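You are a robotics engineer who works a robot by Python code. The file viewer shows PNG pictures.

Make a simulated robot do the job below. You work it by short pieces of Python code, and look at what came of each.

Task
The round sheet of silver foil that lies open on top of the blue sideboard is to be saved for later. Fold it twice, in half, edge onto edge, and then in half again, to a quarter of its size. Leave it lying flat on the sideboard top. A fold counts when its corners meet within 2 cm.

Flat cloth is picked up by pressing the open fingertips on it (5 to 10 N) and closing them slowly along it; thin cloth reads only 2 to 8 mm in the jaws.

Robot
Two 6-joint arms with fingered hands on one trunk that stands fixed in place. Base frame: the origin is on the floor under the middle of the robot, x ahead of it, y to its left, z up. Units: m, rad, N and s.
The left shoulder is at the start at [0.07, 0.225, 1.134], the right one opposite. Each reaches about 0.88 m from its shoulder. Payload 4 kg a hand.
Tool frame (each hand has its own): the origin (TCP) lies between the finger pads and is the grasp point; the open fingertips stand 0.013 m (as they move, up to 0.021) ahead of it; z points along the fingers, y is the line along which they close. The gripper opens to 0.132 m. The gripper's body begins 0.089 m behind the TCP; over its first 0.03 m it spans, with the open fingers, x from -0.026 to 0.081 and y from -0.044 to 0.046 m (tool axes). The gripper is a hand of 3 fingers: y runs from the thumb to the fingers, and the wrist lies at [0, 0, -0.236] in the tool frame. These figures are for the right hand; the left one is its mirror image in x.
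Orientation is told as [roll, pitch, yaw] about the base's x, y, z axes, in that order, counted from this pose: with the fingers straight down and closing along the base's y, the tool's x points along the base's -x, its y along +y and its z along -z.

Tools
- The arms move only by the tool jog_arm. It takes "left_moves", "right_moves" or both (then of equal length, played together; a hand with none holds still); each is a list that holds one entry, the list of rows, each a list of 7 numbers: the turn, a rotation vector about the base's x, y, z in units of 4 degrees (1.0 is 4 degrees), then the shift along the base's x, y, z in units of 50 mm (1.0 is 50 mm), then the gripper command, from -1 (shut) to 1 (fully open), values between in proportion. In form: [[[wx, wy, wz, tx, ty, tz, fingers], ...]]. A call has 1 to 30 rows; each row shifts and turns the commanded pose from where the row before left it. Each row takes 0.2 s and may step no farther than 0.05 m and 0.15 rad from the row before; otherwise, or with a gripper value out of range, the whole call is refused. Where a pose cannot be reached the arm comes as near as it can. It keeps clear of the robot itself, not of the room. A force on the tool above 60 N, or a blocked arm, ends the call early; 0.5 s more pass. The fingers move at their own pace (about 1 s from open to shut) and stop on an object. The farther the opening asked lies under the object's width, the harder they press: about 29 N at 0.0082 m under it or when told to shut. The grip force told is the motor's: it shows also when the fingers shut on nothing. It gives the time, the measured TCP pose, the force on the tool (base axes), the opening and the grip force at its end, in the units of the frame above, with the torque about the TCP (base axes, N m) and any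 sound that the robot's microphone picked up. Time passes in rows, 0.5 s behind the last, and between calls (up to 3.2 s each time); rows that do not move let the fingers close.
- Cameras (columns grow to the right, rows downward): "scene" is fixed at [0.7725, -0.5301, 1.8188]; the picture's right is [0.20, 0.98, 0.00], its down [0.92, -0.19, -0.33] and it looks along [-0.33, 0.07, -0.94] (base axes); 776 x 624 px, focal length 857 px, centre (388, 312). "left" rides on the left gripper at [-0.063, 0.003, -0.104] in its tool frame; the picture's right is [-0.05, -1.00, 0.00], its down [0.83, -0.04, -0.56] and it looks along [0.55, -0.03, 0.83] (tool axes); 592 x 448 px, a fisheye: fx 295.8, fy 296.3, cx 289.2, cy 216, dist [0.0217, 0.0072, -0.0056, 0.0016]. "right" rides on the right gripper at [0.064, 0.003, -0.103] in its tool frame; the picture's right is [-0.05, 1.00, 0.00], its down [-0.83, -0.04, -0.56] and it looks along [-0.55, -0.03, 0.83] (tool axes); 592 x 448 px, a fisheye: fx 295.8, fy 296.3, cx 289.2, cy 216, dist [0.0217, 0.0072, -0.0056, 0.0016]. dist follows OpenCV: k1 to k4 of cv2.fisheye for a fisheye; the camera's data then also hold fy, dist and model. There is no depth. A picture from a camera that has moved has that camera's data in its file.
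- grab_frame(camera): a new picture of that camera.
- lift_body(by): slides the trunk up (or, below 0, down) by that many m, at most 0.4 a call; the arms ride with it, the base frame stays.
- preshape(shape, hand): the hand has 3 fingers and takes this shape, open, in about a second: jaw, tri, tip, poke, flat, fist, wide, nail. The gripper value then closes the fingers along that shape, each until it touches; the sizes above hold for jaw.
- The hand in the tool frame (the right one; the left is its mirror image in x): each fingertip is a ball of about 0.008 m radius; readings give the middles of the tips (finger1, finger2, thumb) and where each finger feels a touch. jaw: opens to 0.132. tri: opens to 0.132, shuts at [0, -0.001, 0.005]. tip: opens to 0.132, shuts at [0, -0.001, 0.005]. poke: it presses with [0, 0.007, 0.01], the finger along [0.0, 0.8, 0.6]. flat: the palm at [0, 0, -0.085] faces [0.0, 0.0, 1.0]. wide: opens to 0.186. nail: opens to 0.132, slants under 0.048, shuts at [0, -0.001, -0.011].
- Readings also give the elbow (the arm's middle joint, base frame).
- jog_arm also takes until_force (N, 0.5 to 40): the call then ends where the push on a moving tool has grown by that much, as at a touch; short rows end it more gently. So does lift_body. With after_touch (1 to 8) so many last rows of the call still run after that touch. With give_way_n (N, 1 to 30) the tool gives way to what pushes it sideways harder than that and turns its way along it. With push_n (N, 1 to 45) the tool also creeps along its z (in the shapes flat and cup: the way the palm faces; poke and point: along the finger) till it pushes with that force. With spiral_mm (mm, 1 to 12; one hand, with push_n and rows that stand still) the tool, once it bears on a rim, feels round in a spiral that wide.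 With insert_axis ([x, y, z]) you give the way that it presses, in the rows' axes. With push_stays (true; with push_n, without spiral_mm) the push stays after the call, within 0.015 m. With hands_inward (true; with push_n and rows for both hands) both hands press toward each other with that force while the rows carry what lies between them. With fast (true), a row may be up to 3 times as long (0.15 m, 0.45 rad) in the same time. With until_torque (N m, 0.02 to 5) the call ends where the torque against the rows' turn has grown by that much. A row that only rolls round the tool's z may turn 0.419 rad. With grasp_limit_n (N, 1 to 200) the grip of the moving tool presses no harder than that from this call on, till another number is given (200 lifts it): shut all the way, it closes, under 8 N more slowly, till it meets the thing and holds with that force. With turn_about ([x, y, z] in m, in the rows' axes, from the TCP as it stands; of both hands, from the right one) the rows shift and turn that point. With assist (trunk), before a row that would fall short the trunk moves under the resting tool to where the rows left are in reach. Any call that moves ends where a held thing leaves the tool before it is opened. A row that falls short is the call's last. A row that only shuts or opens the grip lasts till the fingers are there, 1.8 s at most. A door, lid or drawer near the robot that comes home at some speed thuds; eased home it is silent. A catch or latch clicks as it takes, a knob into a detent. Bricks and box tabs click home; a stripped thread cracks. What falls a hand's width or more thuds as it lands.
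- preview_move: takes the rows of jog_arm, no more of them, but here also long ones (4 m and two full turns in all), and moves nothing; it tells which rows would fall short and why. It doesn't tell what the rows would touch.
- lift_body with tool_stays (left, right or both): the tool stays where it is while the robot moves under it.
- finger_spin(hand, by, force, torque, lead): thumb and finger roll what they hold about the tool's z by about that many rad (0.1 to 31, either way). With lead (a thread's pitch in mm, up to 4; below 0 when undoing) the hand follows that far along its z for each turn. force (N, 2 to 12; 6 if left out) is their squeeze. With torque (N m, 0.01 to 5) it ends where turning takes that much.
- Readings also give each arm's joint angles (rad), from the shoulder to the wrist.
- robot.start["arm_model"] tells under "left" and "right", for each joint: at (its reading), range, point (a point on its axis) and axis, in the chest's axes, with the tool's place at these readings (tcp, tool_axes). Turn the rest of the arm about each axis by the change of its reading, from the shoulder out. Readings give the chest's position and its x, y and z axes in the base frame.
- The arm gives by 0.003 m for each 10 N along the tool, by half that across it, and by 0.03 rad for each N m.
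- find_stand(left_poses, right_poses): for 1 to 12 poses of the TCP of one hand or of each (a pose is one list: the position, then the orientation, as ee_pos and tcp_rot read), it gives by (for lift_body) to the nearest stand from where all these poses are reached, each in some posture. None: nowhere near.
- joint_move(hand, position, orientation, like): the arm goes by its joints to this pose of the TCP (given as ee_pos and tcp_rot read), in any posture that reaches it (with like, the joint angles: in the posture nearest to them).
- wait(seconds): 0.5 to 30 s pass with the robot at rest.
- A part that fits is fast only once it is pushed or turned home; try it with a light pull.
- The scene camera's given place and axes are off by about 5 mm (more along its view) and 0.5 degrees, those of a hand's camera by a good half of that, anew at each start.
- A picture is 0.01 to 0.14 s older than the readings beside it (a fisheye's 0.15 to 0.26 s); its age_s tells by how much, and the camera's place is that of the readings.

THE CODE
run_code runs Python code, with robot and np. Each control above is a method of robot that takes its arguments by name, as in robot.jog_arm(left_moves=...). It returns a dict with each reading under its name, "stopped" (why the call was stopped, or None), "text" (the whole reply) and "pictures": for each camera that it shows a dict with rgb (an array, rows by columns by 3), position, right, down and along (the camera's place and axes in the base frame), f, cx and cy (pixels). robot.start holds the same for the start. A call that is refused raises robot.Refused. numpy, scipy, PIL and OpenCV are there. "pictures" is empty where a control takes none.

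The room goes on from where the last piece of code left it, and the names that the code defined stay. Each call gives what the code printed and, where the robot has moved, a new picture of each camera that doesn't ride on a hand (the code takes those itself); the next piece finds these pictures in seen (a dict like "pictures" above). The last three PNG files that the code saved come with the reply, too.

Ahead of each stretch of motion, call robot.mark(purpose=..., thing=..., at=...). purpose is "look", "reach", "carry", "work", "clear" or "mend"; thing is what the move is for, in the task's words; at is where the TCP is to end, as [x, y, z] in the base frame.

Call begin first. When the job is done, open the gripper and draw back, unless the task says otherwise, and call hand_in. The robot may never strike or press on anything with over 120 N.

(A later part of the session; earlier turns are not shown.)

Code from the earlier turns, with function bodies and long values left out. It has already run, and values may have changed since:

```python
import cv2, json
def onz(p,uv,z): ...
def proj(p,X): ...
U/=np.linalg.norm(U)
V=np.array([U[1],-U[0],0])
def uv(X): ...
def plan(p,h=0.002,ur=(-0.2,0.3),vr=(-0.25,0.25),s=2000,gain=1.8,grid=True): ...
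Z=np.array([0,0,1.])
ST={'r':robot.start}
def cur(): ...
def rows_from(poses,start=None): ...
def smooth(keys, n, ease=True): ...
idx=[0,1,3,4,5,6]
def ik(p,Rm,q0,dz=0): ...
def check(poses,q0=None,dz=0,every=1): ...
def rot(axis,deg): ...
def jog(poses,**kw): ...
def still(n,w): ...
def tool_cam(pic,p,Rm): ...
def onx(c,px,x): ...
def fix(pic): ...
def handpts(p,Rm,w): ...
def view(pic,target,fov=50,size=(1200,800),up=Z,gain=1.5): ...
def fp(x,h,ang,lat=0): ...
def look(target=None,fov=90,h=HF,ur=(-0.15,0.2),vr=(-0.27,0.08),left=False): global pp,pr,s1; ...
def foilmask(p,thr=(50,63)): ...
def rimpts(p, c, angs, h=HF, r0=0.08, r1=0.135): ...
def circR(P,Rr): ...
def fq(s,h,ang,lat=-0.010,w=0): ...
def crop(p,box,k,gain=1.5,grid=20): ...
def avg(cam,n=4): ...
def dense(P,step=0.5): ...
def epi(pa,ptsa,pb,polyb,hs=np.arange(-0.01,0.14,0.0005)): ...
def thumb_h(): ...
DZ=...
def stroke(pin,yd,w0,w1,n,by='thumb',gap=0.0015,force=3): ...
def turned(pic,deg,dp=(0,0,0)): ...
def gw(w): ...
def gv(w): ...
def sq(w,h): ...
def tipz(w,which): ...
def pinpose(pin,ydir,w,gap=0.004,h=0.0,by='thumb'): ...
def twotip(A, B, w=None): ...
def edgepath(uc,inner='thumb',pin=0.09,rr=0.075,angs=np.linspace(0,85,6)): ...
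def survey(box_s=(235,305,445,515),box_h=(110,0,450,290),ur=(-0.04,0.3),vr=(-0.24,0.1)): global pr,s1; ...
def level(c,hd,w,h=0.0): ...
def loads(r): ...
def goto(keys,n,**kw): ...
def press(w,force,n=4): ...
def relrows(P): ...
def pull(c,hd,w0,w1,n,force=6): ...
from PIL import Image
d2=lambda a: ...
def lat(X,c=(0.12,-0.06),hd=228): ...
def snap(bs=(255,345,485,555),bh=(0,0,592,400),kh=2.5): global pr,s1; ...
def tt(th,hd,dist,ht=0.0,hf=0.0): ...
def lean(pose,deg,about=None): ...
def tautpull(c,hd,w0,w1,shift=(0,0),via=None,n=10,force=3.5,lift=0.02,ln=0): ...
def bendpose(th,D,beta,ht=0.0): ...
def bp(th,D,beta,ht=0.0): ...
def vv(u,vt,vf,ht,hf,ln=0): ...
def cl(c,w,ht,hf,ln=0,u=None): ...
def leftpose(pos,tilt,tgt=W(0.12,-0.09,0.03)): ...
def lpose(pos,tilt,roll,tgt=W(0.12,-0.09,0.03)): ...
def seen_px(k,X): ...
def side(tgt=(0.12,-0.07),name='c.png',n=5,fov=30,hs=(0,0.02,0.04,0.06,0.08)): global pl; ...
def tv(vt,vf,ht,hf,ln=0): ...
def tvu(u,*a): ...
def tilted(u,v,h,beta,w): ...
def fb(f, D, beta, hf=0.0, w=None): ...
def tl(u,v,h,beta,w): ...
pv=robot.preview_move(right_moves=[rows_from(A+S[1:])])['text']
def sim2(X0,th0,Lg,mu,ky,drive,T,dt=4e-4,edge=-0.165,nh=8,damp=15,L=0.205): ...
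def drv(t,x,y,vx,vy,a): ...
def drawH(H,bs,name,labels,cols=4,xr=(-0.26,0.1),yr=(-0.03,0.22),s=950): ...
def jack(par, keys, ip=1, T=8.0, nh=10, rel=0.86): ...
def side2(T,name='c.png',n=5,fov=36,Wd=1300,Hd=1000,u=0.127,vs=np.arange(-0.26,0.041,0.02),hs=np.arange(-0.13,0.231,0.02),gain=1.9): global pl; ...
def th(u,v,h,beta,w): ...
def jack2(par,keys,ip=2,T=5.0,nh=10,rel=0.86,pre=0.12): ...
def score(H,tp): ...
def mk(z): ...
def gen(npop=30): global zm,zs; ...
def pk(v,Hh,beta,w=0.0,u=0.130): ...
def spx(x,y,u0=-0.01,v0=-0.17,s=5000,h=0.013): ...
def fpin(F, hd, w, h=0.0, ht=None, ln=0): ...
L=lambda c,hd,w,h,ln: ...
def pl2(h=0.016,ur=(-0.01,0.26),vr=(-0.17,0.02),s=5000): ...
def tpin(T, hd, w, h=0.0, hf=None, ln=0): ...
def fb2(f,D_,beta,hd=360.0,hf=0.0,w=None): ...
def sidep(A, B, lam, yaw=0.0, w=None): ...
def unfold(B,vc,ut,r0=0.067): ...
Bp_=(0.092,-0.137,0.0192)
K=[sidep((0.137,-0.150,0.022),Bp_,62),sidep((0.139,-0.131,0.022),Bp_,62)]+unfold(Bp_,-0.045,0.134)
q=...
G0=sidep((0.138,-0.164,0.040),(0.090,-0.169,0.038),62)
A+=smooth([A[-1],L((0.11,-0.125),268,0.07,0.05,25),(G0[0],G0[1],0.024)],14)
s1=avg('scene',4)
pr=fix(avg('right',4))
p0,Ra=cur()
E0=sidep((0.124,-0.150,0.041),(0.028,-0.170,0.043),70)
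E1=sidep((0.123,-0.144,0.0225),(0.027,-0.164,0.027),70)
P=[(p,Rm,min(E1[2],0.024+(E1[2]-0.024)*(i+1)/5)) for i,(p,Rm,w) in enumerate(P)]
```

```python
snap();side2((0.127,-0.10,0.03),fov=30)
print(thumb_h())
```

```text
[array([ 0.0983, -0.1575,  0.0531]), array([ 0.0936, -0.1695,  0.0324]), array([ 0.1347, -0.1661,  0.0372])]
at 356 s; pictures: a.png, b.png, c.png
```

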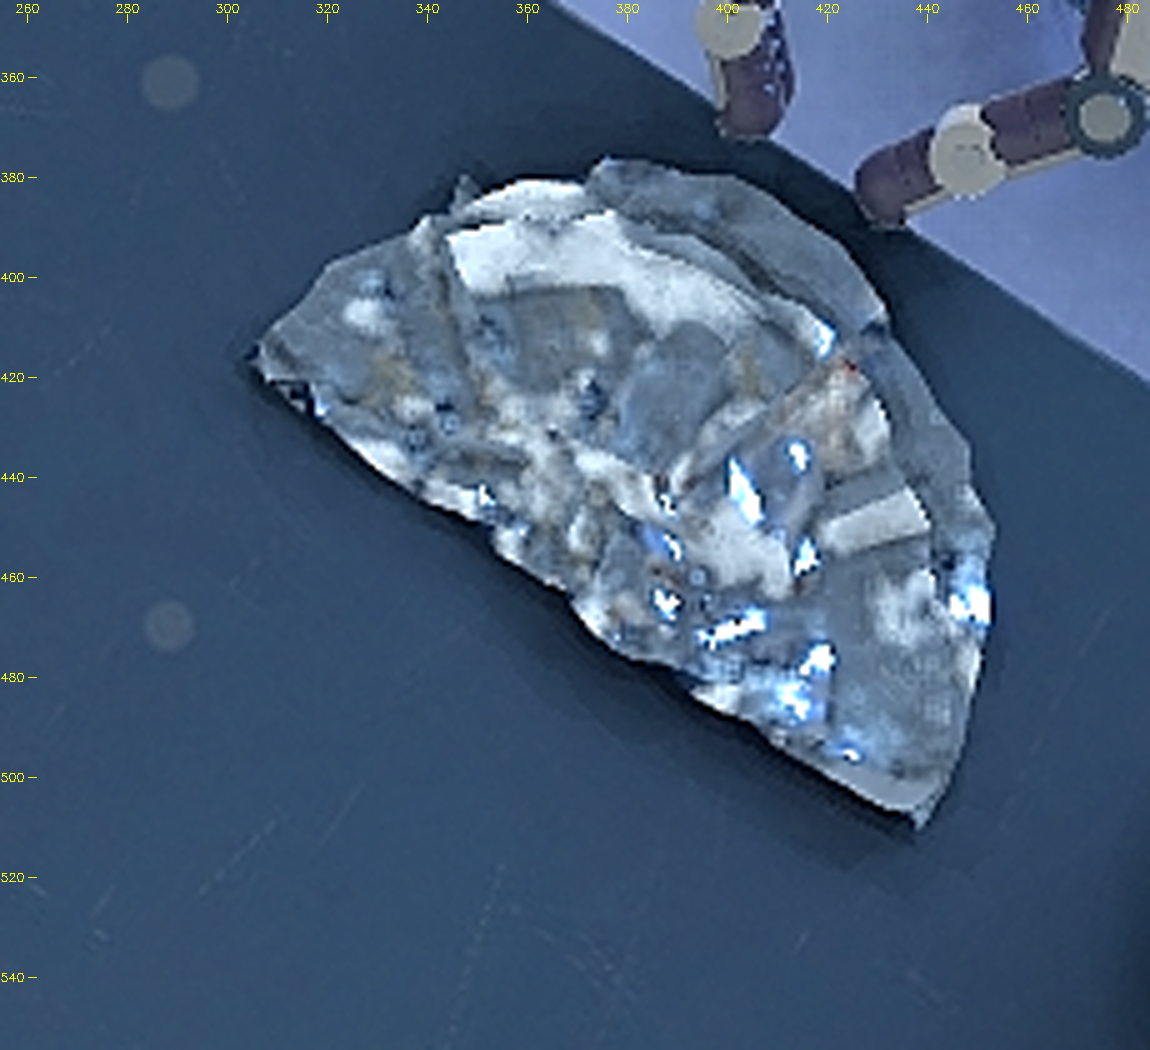

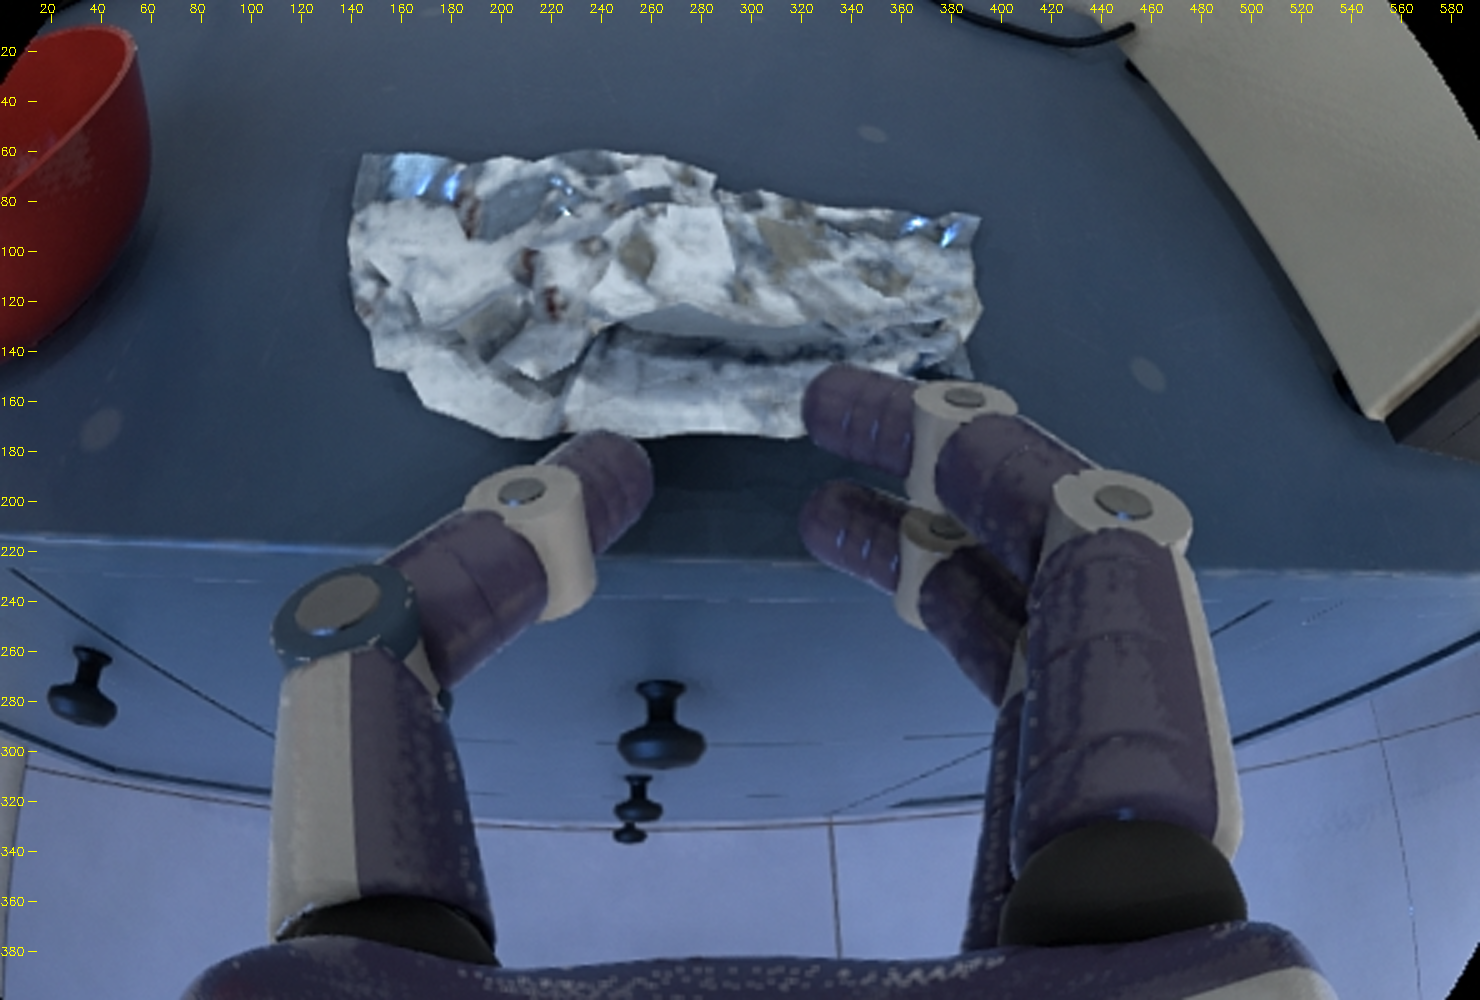

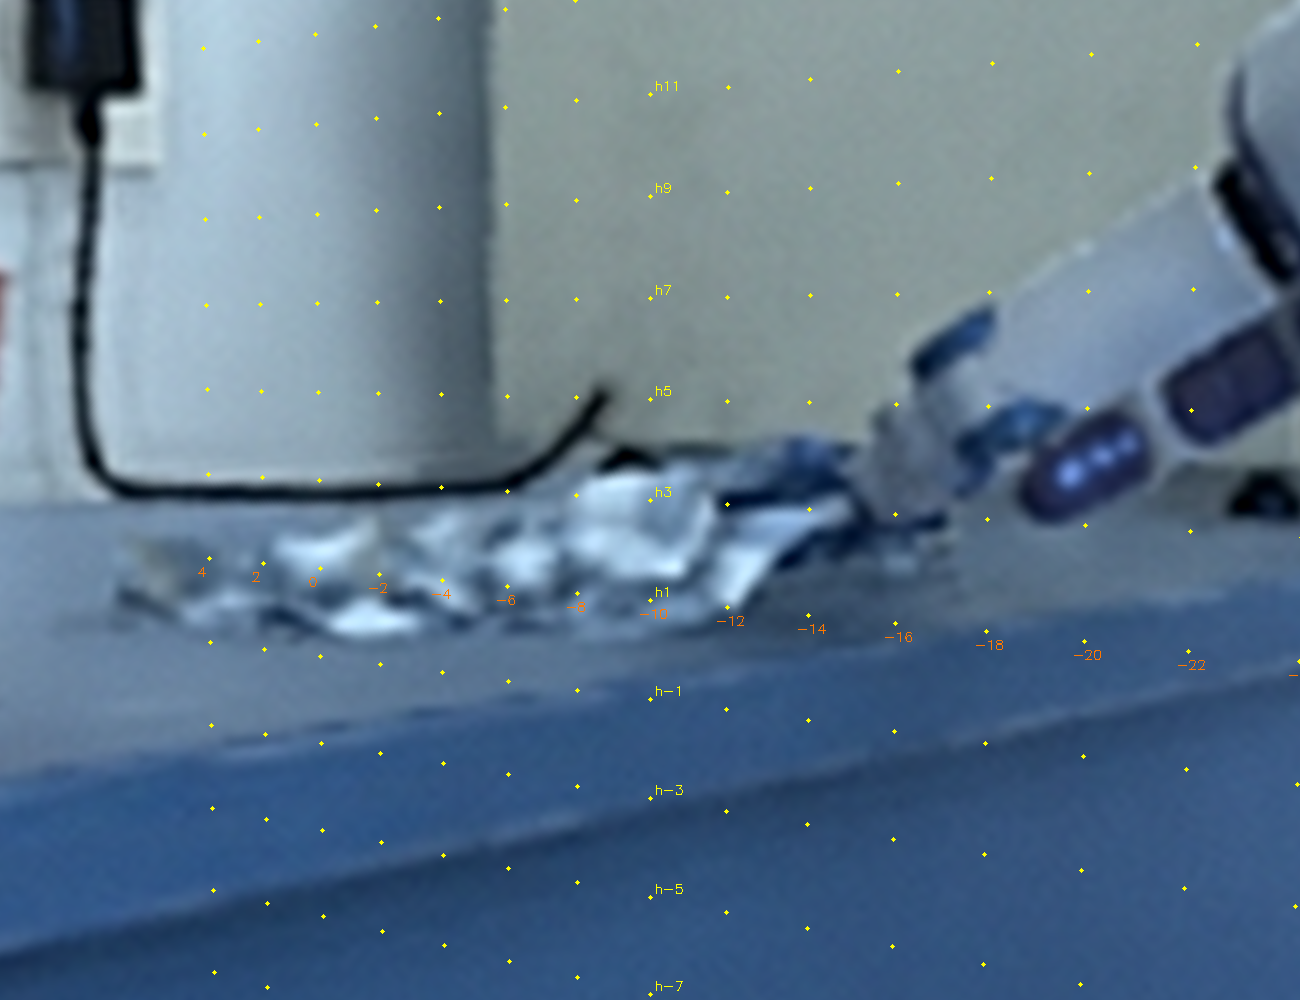

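```python
robot.mark(purpose="mend",thing="silver foil",at=[float(x) for x in P[-1][0]])
r=jog(P);ST['w']=P[-1][2];print(thumb_h())
snap();side2((0.127,-0.10,0.03),fov=30)
```

```text
t 358.2 stop None uvh [ 0.0777 -0.1566  0.032 ] rpy [ 25.6  67.7 148.2] F(uvz) [ 0.4 -0.4  0.6] T [-0.05, 0.02, 0.02] w 0.0772 gf 0.0
  tips [[0.0116, 0.047, 0.0047], [-0.0118, 0.047, 0.0048], [0.0, -0.0489, 0.0038]] q [2.258, 0.394, 0.0, 2.278, 0.756, 1.442, 1.265] elbow [ 0.0449 -0.3585  0.4292] chest [0.0193, -0.0003, 1.0533]
   {"right joints allow a turn about the tool's z of": [1.745, -4.189]}
[array([ 0.0321, -0.1564,  0.0488]), array([ 0.03  , -0.1649,  0.0271]), array([ 0.1243, -0.1445,  0.0227])]
at 358 s; pictures: scene, a.png, b.png, c.png
```

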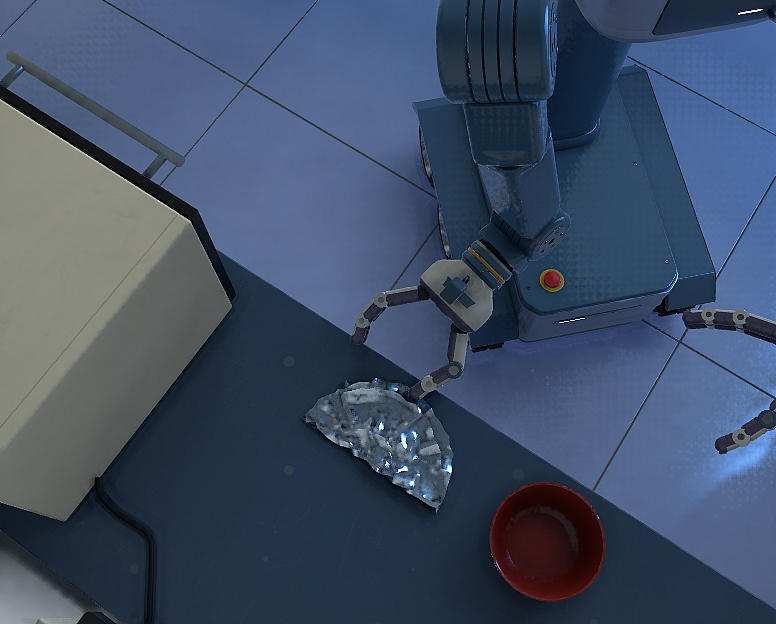

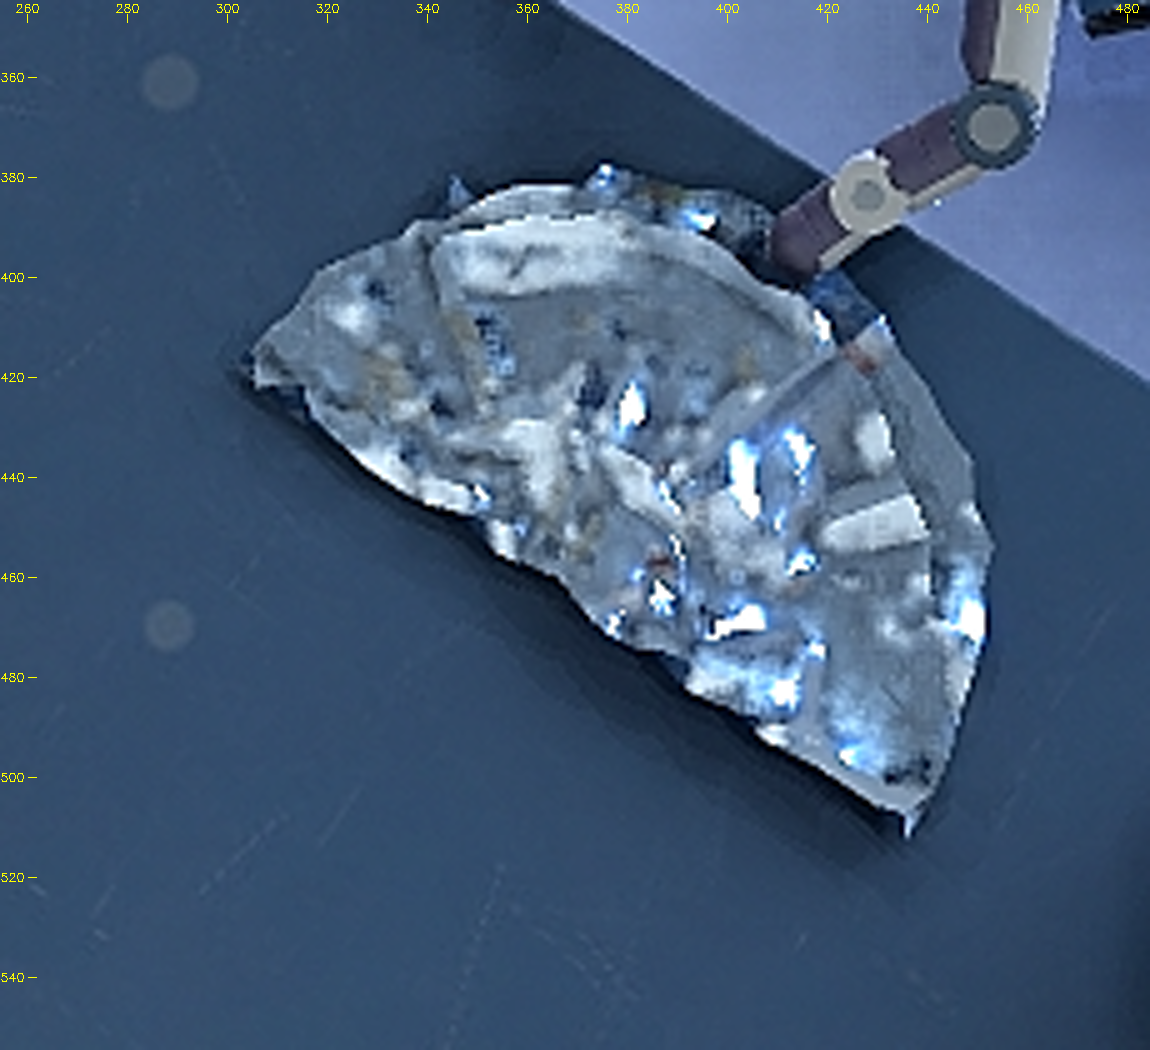

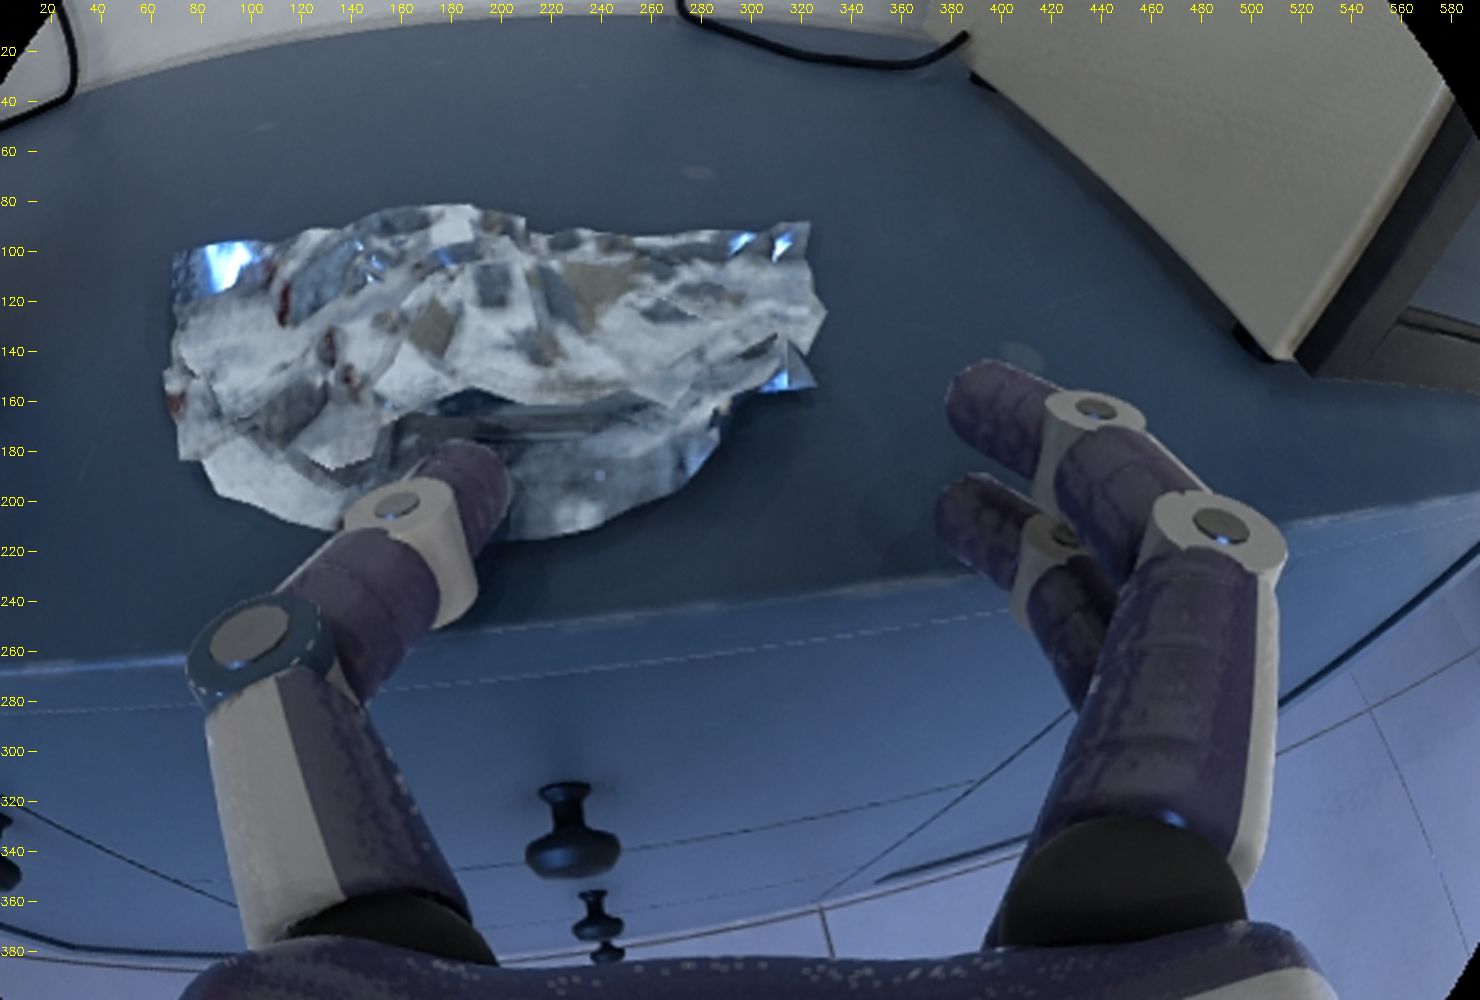

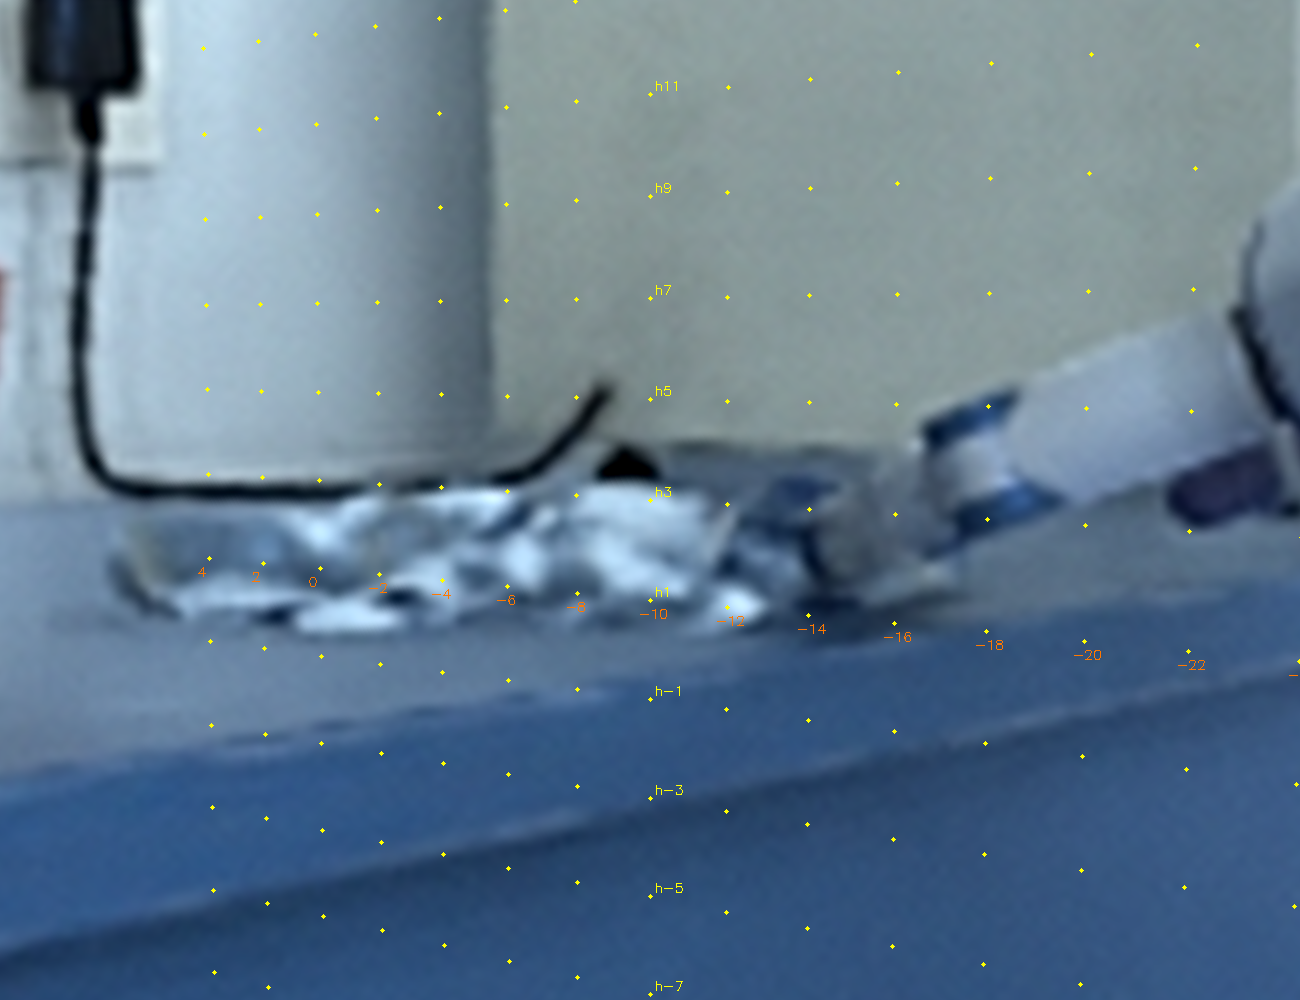

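```python
s1=avg('scene',6);pr=fix(avg('right',6))
Image.fromarray(crop(s1,(335,365,455,445),11,1.7,10)).save('a.png');Image.fromarray(crop(pr,(130,120,330,230),7,1.5,10)).save('b.png')
side2((0.127,-0.12,0.025),fov=16,n=10,vs=np.arange(-0.18,-0.05,0.01),hs=np.arange(0.0,0.061,0.01))
print(pr['position'],uv(np.array(pr['position'])))
```

```text
[ 0.45537965 -0.39778981  0.91220813] [[ 0.1064 -0.2291  0.1222]]
at 358 s; pictures: a.png, b.png, c.png
```

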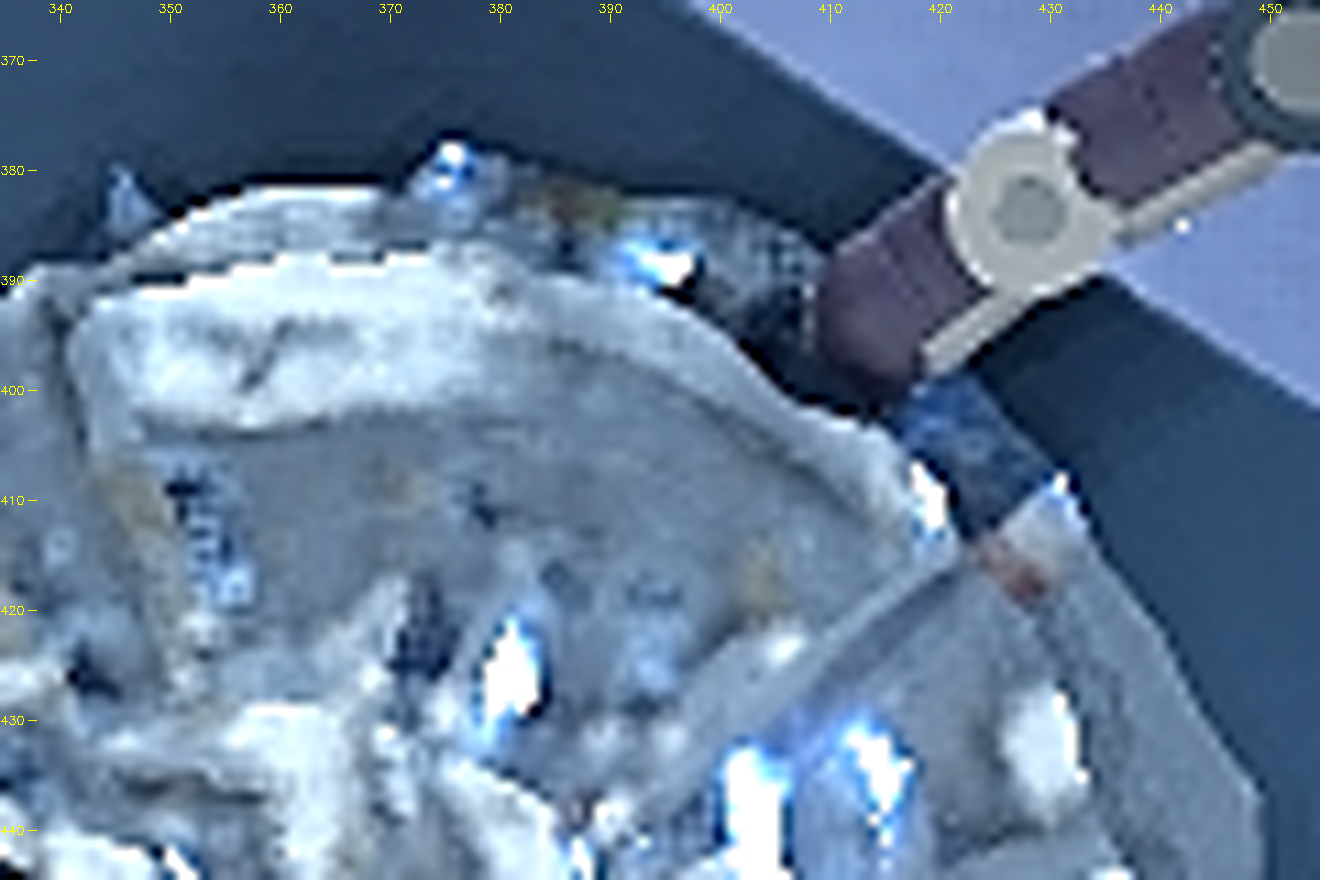

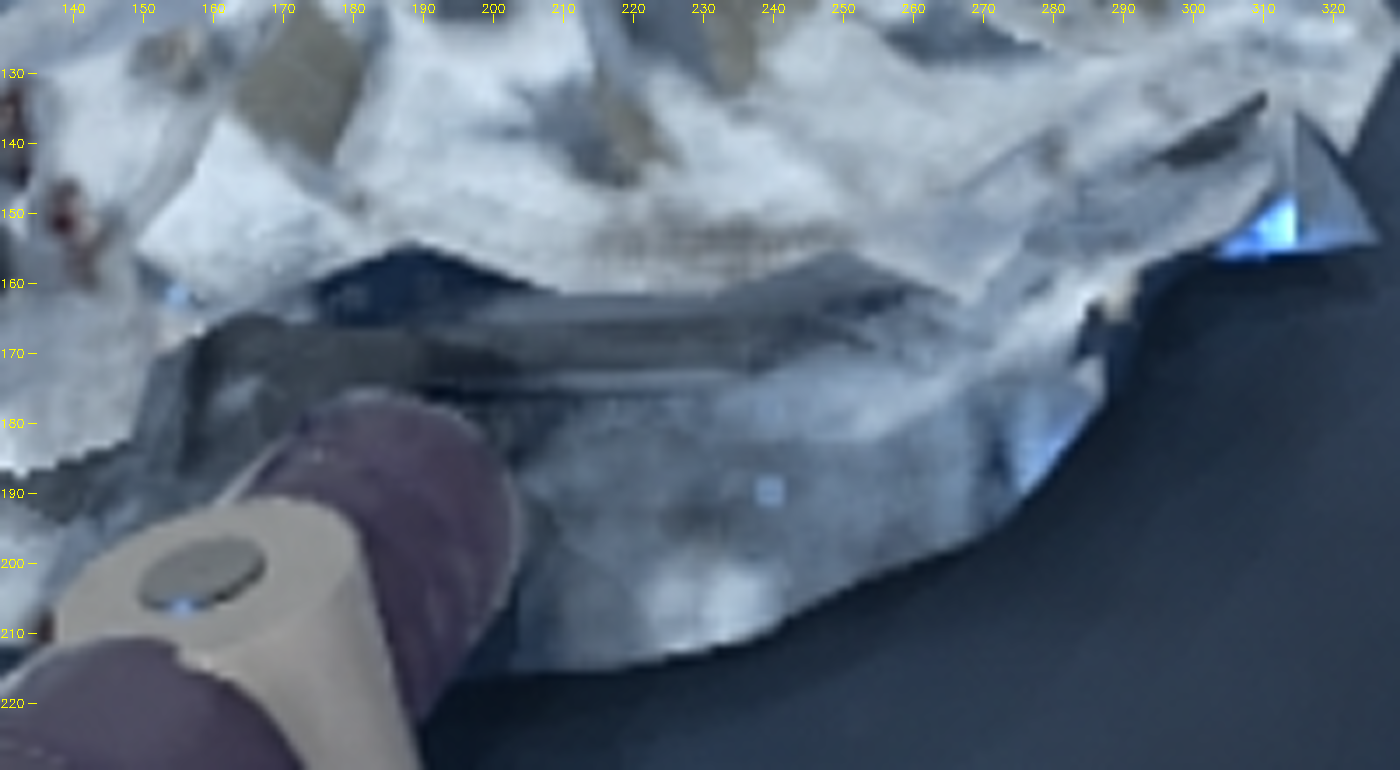

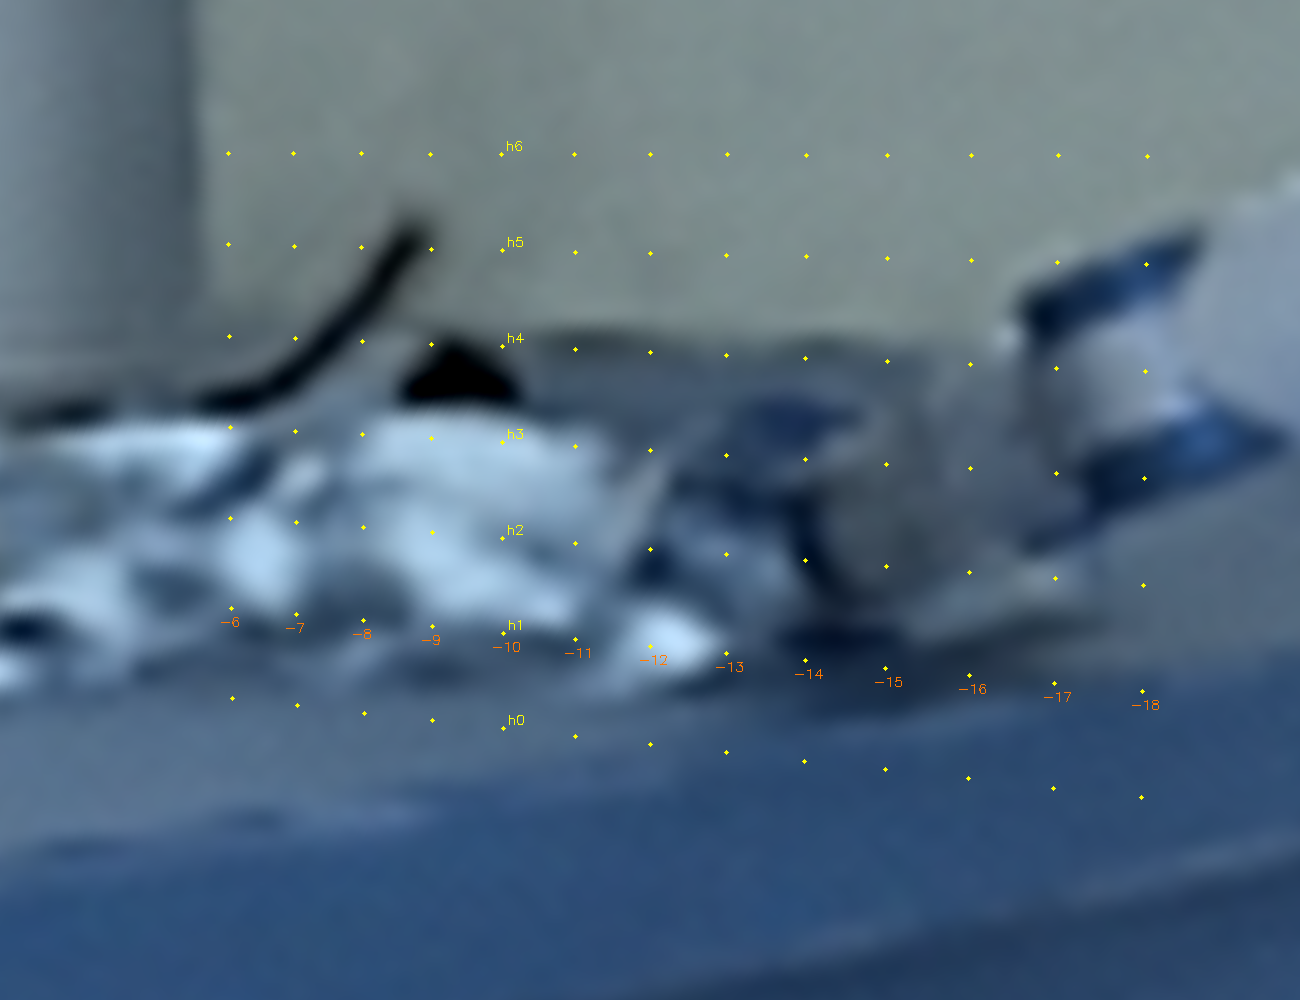

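```python
rim=np.array([(343,392),(352,390),(360,387.7),(370,387.5),(377,386.7),(385,389),(392,390),(400,394.5),(406,401),(414,403.5),(419,408),(422,414)])
im=crop(pr,(130,120,330,230),7,1.5,10).copy()
# calibrate the scene offset on the thumb ball
p,Rm=cur();Tb=p+Rm@np.array(ST['r']['right_fingertips'][2]);print('thumb scene px',proj(s1,Tb),'hand px',proj(pr,Tb))
for h,c in ((0.015,(255,0,0)),(0.02,(255,255,0)),(0.025,(0,255,0)),(0.03,(0,255,255)),(0.035,(255,0,255))):
    X=onz(s1,rim,0.79+h)-0.005*V;q=proj(pr,X)
    pts=((q-[130,120]+0.5)*7).astype(np.int32);cv2.polylines(im,[pts],False,c,1,cv2.LINE_AA)
    if h==0.025: print(uv(X))
q=proj(pr,Tb)[0];cv2.circle(im,tuple(((q-[130,120]+0.5)*7).astype(int)),5,(255,0,0),-1)
Image.fromarray(im).save('b.png')
print(uv(onz(s1,np.array([[414.3,394.0]]),Tb[2])))
```

```text
thumb scene px [[415.96684296 390.15162341]] hand px [[185.06589461 197.28168971]]
[[ 0.0529 -0.0983  0.025 ]
 [ 0.0604 -0.1063  0.025 ]
 [ 0.0668 -0.1141  0.025 ]
 [ 0.0767 -0.121   0.025 ]
 [ 0.0832 -0.1265  0.025 ]
 [ 0.0928 -0.1295  0.025 ]
 [ 0.1005 -0.1331  0.025 ]
 [ 0.1115 -0.1338  0.025 ]
 [ 0.1219 -0.1312  0.025 ]
 [ 0.1316 -0.1339  0.025 ]
 [ 0.1396 -0.1327  0.025 ]
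 [ 0.1465 -0.1285  0.025 ]]
[[ 0.1252 -0.1394  0.0227]]
at 358 s; pictures: b.png
```

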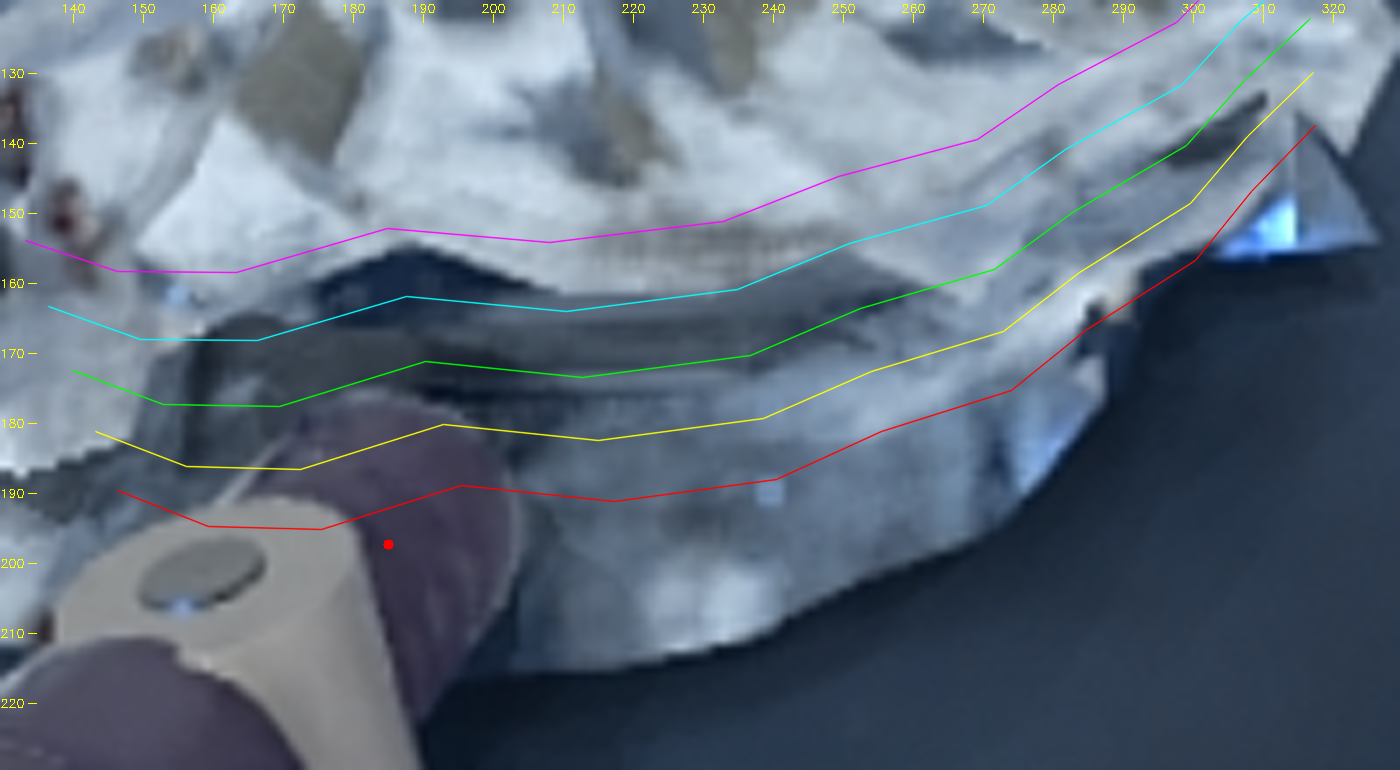

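```python
print([(j['range']) for j in robot.start['arm_model']['right']['joints']] if 'joints' in robot.start['arm_model']['right'] else robot.start['arm_model']['right'].keys())
Lr=np.array([(371,382),(374,378),(378,377.5),(383,381),(391,382),(400,382.5),(408,388),(422,399),(431,408)])
print(np.round(uv(onz(s1,Lr,0.79+0.018)-0.005*V),4))
Lr0=np.array([(372,381),(375,376.5),(380,376.5),(390,379),(400,379.5),(412,386),(423,394),(431,406)])
print(np.round(uv(onz(s1,Lr0,0.79+0.027)-0.005*V),4))
rim0=np.array([(345,391),(360,388),(377,386.5),(383,391),(395,392.5),(405,401),(415,405),(421,412)])
print(np.round(uv(onz(s1,rim0,0.79+0.037)-0.005*V),4))
B0=(0.092,-0.138,0.0192)
def tips(pose):
    p,Rm,w=pose;o=w/2+0.009
    return [uv(p+Rm@np.array(t))[0] for t in ((0.012,o,tipz(w,'f')),(-0.012,o,tipz(w,'f')),(0,-o,tipz(w,'t')))]
for lam in (70,75,80):
    K=[sidep((0.127,-0.143,0.0215),B0,lam),sidep((0.128,-0.134,0.0215),B0,lam),sidep((0.127,-0.125,0.022),B0,lam),sidep((0.125,-0.121,0.032),B0,lam-2),sidep((0.123,-0.115,0.046),B0,lam-6)]
    print(lam,[round(k[2],4) for k in K]);check(K,dz=DZ)
    for k in K: print('   f1',tips(k)[0],'z',np.round([k[1][:,2]@U,k[1][:,2]@V,k[1][2,2]],2))
```

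```text
dict_keys(['at', 'range', 'point', 'axis', 'slides', 'tcp', 'tool_axes'])
[[ 0.0727 -0.1287  0.018 ]
 [ 0.0729 -0.1349  0.018 ]
 [ 0.0766 -0.1382  0.018 ]
 [ 0.0842 -0.1379  0.018 ]
 [ 0.0929 -0.1423  0.018 ]
 [ 0.1024 -0.1478  0.018 ]
 [ 0.1143 -0.1475  0.018 ]
 [ 0.1358 -0.1455  0.018 ]
 [ 0.1509 -0.1422  0.018 ]]
[[ 0.0745 -0.1286  0.027 ]
 [ 0.0744 -0.1352  0.027 ]
 [ 0.0794 -0.1386  0.027 ]
 [ 0.0912 -0.1427  0.027 ]
 [ 0.1015 -0.1489  0.027 ]
 [ 0.118  -0.1502  0.027 ]
 [ 0.1344 -0.1493  0.027 ]
 [ 0.1503 -0.1422  0.027 ]]
[[ 0.0564 -0.0985  0.037 ]
 [ 0.0691 -0.1114  0.037 ]
 [ 0.0849 -0.1242  0.037 ]
 [ 0.0939 -0.1236  0.037 ]
 [ 0.1068 -0.13    0.037 ]
 [ 0.1224 -0.128   0.037 ]
 [ 0.1348 -0.1305  0.037 ]
 [ 0.1453 -0.1274  0.037 ]]
70 [0.0153, 0.0163, 0.0175, 0.0194, 0.0274]
0 [ 0.111  -0.1428  0.0272] [2.3  0.79 2.31 0.17 1.47 0.81] err 0.0 0.0 elb [-0.06 -0.31  0.39] wr [ 0.08 -0.36  0.11] oven 0.199
1 [ 0.1119 -0.1378  0.0273] [2.24 0.37 2.21 0.67 1.37 1.12] err 0.0 0.0 elb [ 0.07 -0.34  0.42] wr [ 0.14 -0.36  0.11] oven 0.269
2 [ 0.1116 -0.1326  0.0276] [2.23 0.19 2.07 1.07 1.2  1.12] err 0.0 0.0 elb [ 0.12 -0.37  0.43] wr [ 0.19 -0.34  0.12] oven 0.283
3 [ 0.1085 -0.1303  0.0329] [2.34 0.31 2.11 1.01 1.11 1.31] err 0.0 0.0 elb [ 0.07 -0.37  0.45] wr [ 0.17 -0.33  0.15] oven 0.274
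4 [ 0.1048 -0.1275  0.0394] [2.47 0.55 2.18 0.83 1.09 1.55] err 0.0 0.0 elb [-0.01 -0.35  0.46] wr [ 0.14 -0.32  0.17] oven 0.257
   f1 [ 0.0998 -0.1311  0.0408] z [ 0.12  0.93 -0.34]
   f1 [ 0.0976 -0.1291  0.0408] z [-0.12  0.93 -0.35]
   f1 [ 0.0946 -0.1275  0.0406] z [-0.33  0.86 -0.38]
   f1 [ 0.087  -0.1271  0.04  ] z [-0.27  0.82 -0.5 ]
   f1 [ 0.0788 -0.128   0.0366] z [-0.15  0.81 -0.57]
75 [0.0153, 0.0163, 0.0175, 0.0194, 0.0274]
0 [ 0.1109 -0.1434  0.027 ] [2.21 0.7  2.29 0.16 1.58 0.93] err 0.0 0.0 elb [-0.02 -0.31  0.38] wr [ 0.08 -0.37  0.09] oven 0.212
1 [ 0.112  -0.1384  0.0271] [2.17 0.32 2.19 0.68 1.46 1.19] err 0.0 0.0 elb [ 0.09 -0.34  0.4 ] wr [ 0.14 -0.36  0.09] oven 0.271
2 [ 0.1118 -0.1331  0.0274] [2.16 0.15 2.04 1.07 1.29 1.18] err 0.0 0.0 elb [ 0.14 -0.38  0.41] wr [ 0.19 -0.34  0.1 ] oven 0.286
3 [ 0.1087 -0.1308  0.0329] [2.28 0.24 2.09 1.04 1.17 1.37] err 0.0 0.0 elb [ 0.1  -0.37  0.44] wr [ 0.18 -0.33  0.13] oven 0.278
4 [ 0.1051 -0.1278  0.0395] [2.42 0.46 2.17 0.87 1.11 1.61] err 0.0 0.0 elb [ 0.02 -0.35  0.46] wr [ 0.15 -0.32  0.17] oven 0.262
   f1 [ 0.0995 -0.133   0.0415] z [ 0.11  0.96 -0.25]
   f1 [ 0.0978 -0.131   0.0414] z [-0.13  0.95 -0.27]
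   f1 [ 0.0952 -0.1293  0.0413] z [-0.35  0.89 -0.3 ]
   f1 [ 0.0875 -0.1287  0.0409] z [-0.31  0.85 -0.43]
   f1 [ 0.079  -0.1292  0.0374] z [-0.19  0.82 -0.54]
80 [0.0153, 0.0163, 0.0175, 0.0194, 0.0274]
0 [ 0.1108 -0.1439  0.0267] [2.11 0.62 2.26 0.17 1.7  1.03] err 0.0 0.0 elb [ 0.01 -0.3   0.37] wr [ 0.08 -0.38  0.07] oven 0.226
1 [ 0.1121 -0.1389  0.0268] [2.09 0.27 2.16 0.7  1.55 1.26] err 0.0 0.0 elb [ 0.11 -0.34  0.39] wr [ 0.14 -0.37  0.07] oven 0.273
2 [ 0.112  -0.1337  0.0272] [2.1  0.11 2.01 1.09 1.37 1.23] err 0.0 0.0 elb [ 0.15 -0.38  0.39] wr [ 0.2  -0.35  0.08] oven 0.288
3 [ 0.109  -0.1313  0.0327] [2.22 0.18 2.06 1.08 1.23 1.42] err 0.0 0.0 elb [ 0.12 -0.37  0.43] wr [ 0.19 -0.34  0.12] oven 0.283
4 [ 0.1054 -0.1282  0.0395] [2.37 0.38 2.14 0.93 1.14 1.67] err 0.0 0.0 elb [ 0.05 -0.36  0.45] wr [ 0.16 -0.33  0.16] oven 0.267
   f1 [ 0.0992 -0.1349  0.0419] z [ 0.11  0.98 -0.17]
   f1 [ 0.098  -0.1329  0.0419] z [-0.14  0.97 -0.18]
   f1 [ 0.0959 -0.1312  0.0419] z [-0.36  0.91 -0.21]
   f1 [ 0.0881 -0.1303  0.0416] z [-0.35  0.87 -0.36]
   f1 [ 0.0793 -0.1304  0.0381] z [-0.24  0.84 -0.5 ]
at 358 s; pictures: none, as the robot has not moved
```

```python
B0=(0.0935,-0.1385,0.0190);A0=(0.1265,-0.1425,0.0212)
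E=sidep(A0,B0,75);w1=E[2];print(w1)
up=lambda pose,d,w:(pose[0]+d*Z,pose[1],w)
p0,R0=cur()
K1=(p0+0.016*Z-0.002*V,R0,0.0794)
K2=up(E,0.021,w1-0.004);K2=(K2[0]-0.002*V,K2[1],K2[2])
P=smooth([(p0,R0,0.0794),K1],2,ease=False)+smooth([K1,K2],6)+[K2,up(E,0.016,w1),up(E,0.011,w1),up(E,0.007,w1),up(E,0.004,w1),up(E,0.002,w1),up(E,0.0005,w1)]
pv=robot.preview_move(right_moves=[rows_from(P)]);print(pv['text'])
if pv['text'].startswith('every'):
    robot.mark(purpose="mend",thing="silver foil",at=[float(x) for x in P[-1][0]])
    r=jog(P+[P[-1]]*2);ST['w']=w1;print(thumb_h(),r.get('right_mean force'))
    def look3(bs=(335,365,455,445),bh=(170,90,400,250),T=(0.127,-0.11,0.03),fov=22):
        global s1,pr
        s1=avg('scene',3);pr=fix(avg('right',3))
        Image.fromarray(crop(s1,bs,int(1300/(bs[2]-bs[0])),1.7,10)).save('a.png');Image.fromarray(crop(pr,bh,int(1400/(bh[2]-bh[0])),1.5,10)).save('b.png')
        side2(T,fov=fov,n=6)
    look3()
```

```text
0.013077966471440793
Traceback (most recent call last):
  File "code175", line 8, in <module>
    pv=robot.preview_move(right_moves=[rows_from(P)]);print(pv['text'])
                                       ~~~~~~~~~^^^
  File "code6", line 19, in rows_from
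    assert np.linalg.norm(rv)<0.1499 and np.linalg.norm(d)<0.0499,(np.linalg.norm(rv),np.linalg.norm(d))
           ^^^^^^^^^^^^^^^^^^^^^^^^^^^^^^^^^^^^^^^^^^^^^^^^^^^^^^
AssertionError: (2.446803560049432, 0.008062257748298557)
at 358 s; pictures: none, as the robot has not moved
```

```python
R0=np.diag([-1.0,1.0,-1.0])
print(thumb_h())
```

```text
[array([ 0.0321, -0.1564,  0.0488]), array([ 0.03  , -0.1649,  0.0271]), array([ 0.1243, -0.1445,  0.0227])]
at 358 s; pictures: none, as the robot has not moved
```

```python
p0,Ra=cur()
K1=(p0+0.016*Z-0.002*V,Ra,0.0794)
K2=up(E,0.021,w1-0.004);K2=(K2[0]-0.002*V,K2[1],K2[2])
P=smooth([(p0,Ra,0.0794),K1],2,ease=False)+smooth([K1,K2],6)+[K2,up(E,0.016,w1),up(E,0.011,w1),up(E,0.007,w1),up(E,0.004,w1),up(E,0.002,w1),up(E,0.0005,w1)]
pv=robot.preview_move(right_moves=[rows_from(P)]);print(pv['text'])
def look3(bs=(335,365,455,445),bh=(170,90,400,250),T=(0.127,-0.11,0.03),fov=22):
    global s1,pr
    s1=avg('scene',3);pr=fix(avg('right',3))
    Image.fromarray(crop(s1,bs,int(1300/(bs[2]-bs[0])),1.7,10 if bs[2]-bs[0]<160 else 20)).save('a.png');Image.fromarray(crop(pr,bh,int(1400/(bh[2]-bh[0])),1.5,20)).save('b.png')
    side2(T,fov=fov,n=6)
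if pv['text'].startswith('every'):
    robot.mark(purpose="mend",thing="silver foil",at=[float(x) for x in P[-1][0]])
    r=jog(P+[P[-1]]*2);ST['w']=w1;print(thumb_h(),r.get('right_mean force'))
    look3()
```

```text
every row is in reach
right fingertips at the last pose, as now bent (base frame): [[0.501, -0.495, 0.844], [0.492, -0.497, 0.822], [0.549, -0.422, 0.805]]
t 361.6 stop None uvh [ 0.1109 -0.1427  0.0301] rpy [  50.1   67.1 -168. ] F(uvz) [-0.4  0.  -0.2] T [-0.02, -0.01, 0.01] w 0.0119 gf 0.0
  tips [[0.0122, 0.0146, 0.0061], [-0.0118, 0.0139, 0.006], [-0.0001, -0.015, 0.0041]] q [2.203, 0.658, 0.0, 2.29, 0.218, 1.588, 0.941] elbow [-0.0238 -0.3254  0.3927] chest [0.0195, -0.0001, 1.0533]
   {'left_mean force': [-0.42, -0.02, 0.02], 'right_mean force': [0.18, -0.07, 0.18], "right joints allow a turn about the tool's z of": [1.92, -3.84]}
[array([ 0.1016, -0.1319,  0.0442]), array([ 0.0944, -0.1371,  0.0219]), array([ 0.1253, -0.1411,  0.0245])] [0.18, -0.07, 0.18]
at 362 s; pictures: scene, a.png, b.png, c.png
```

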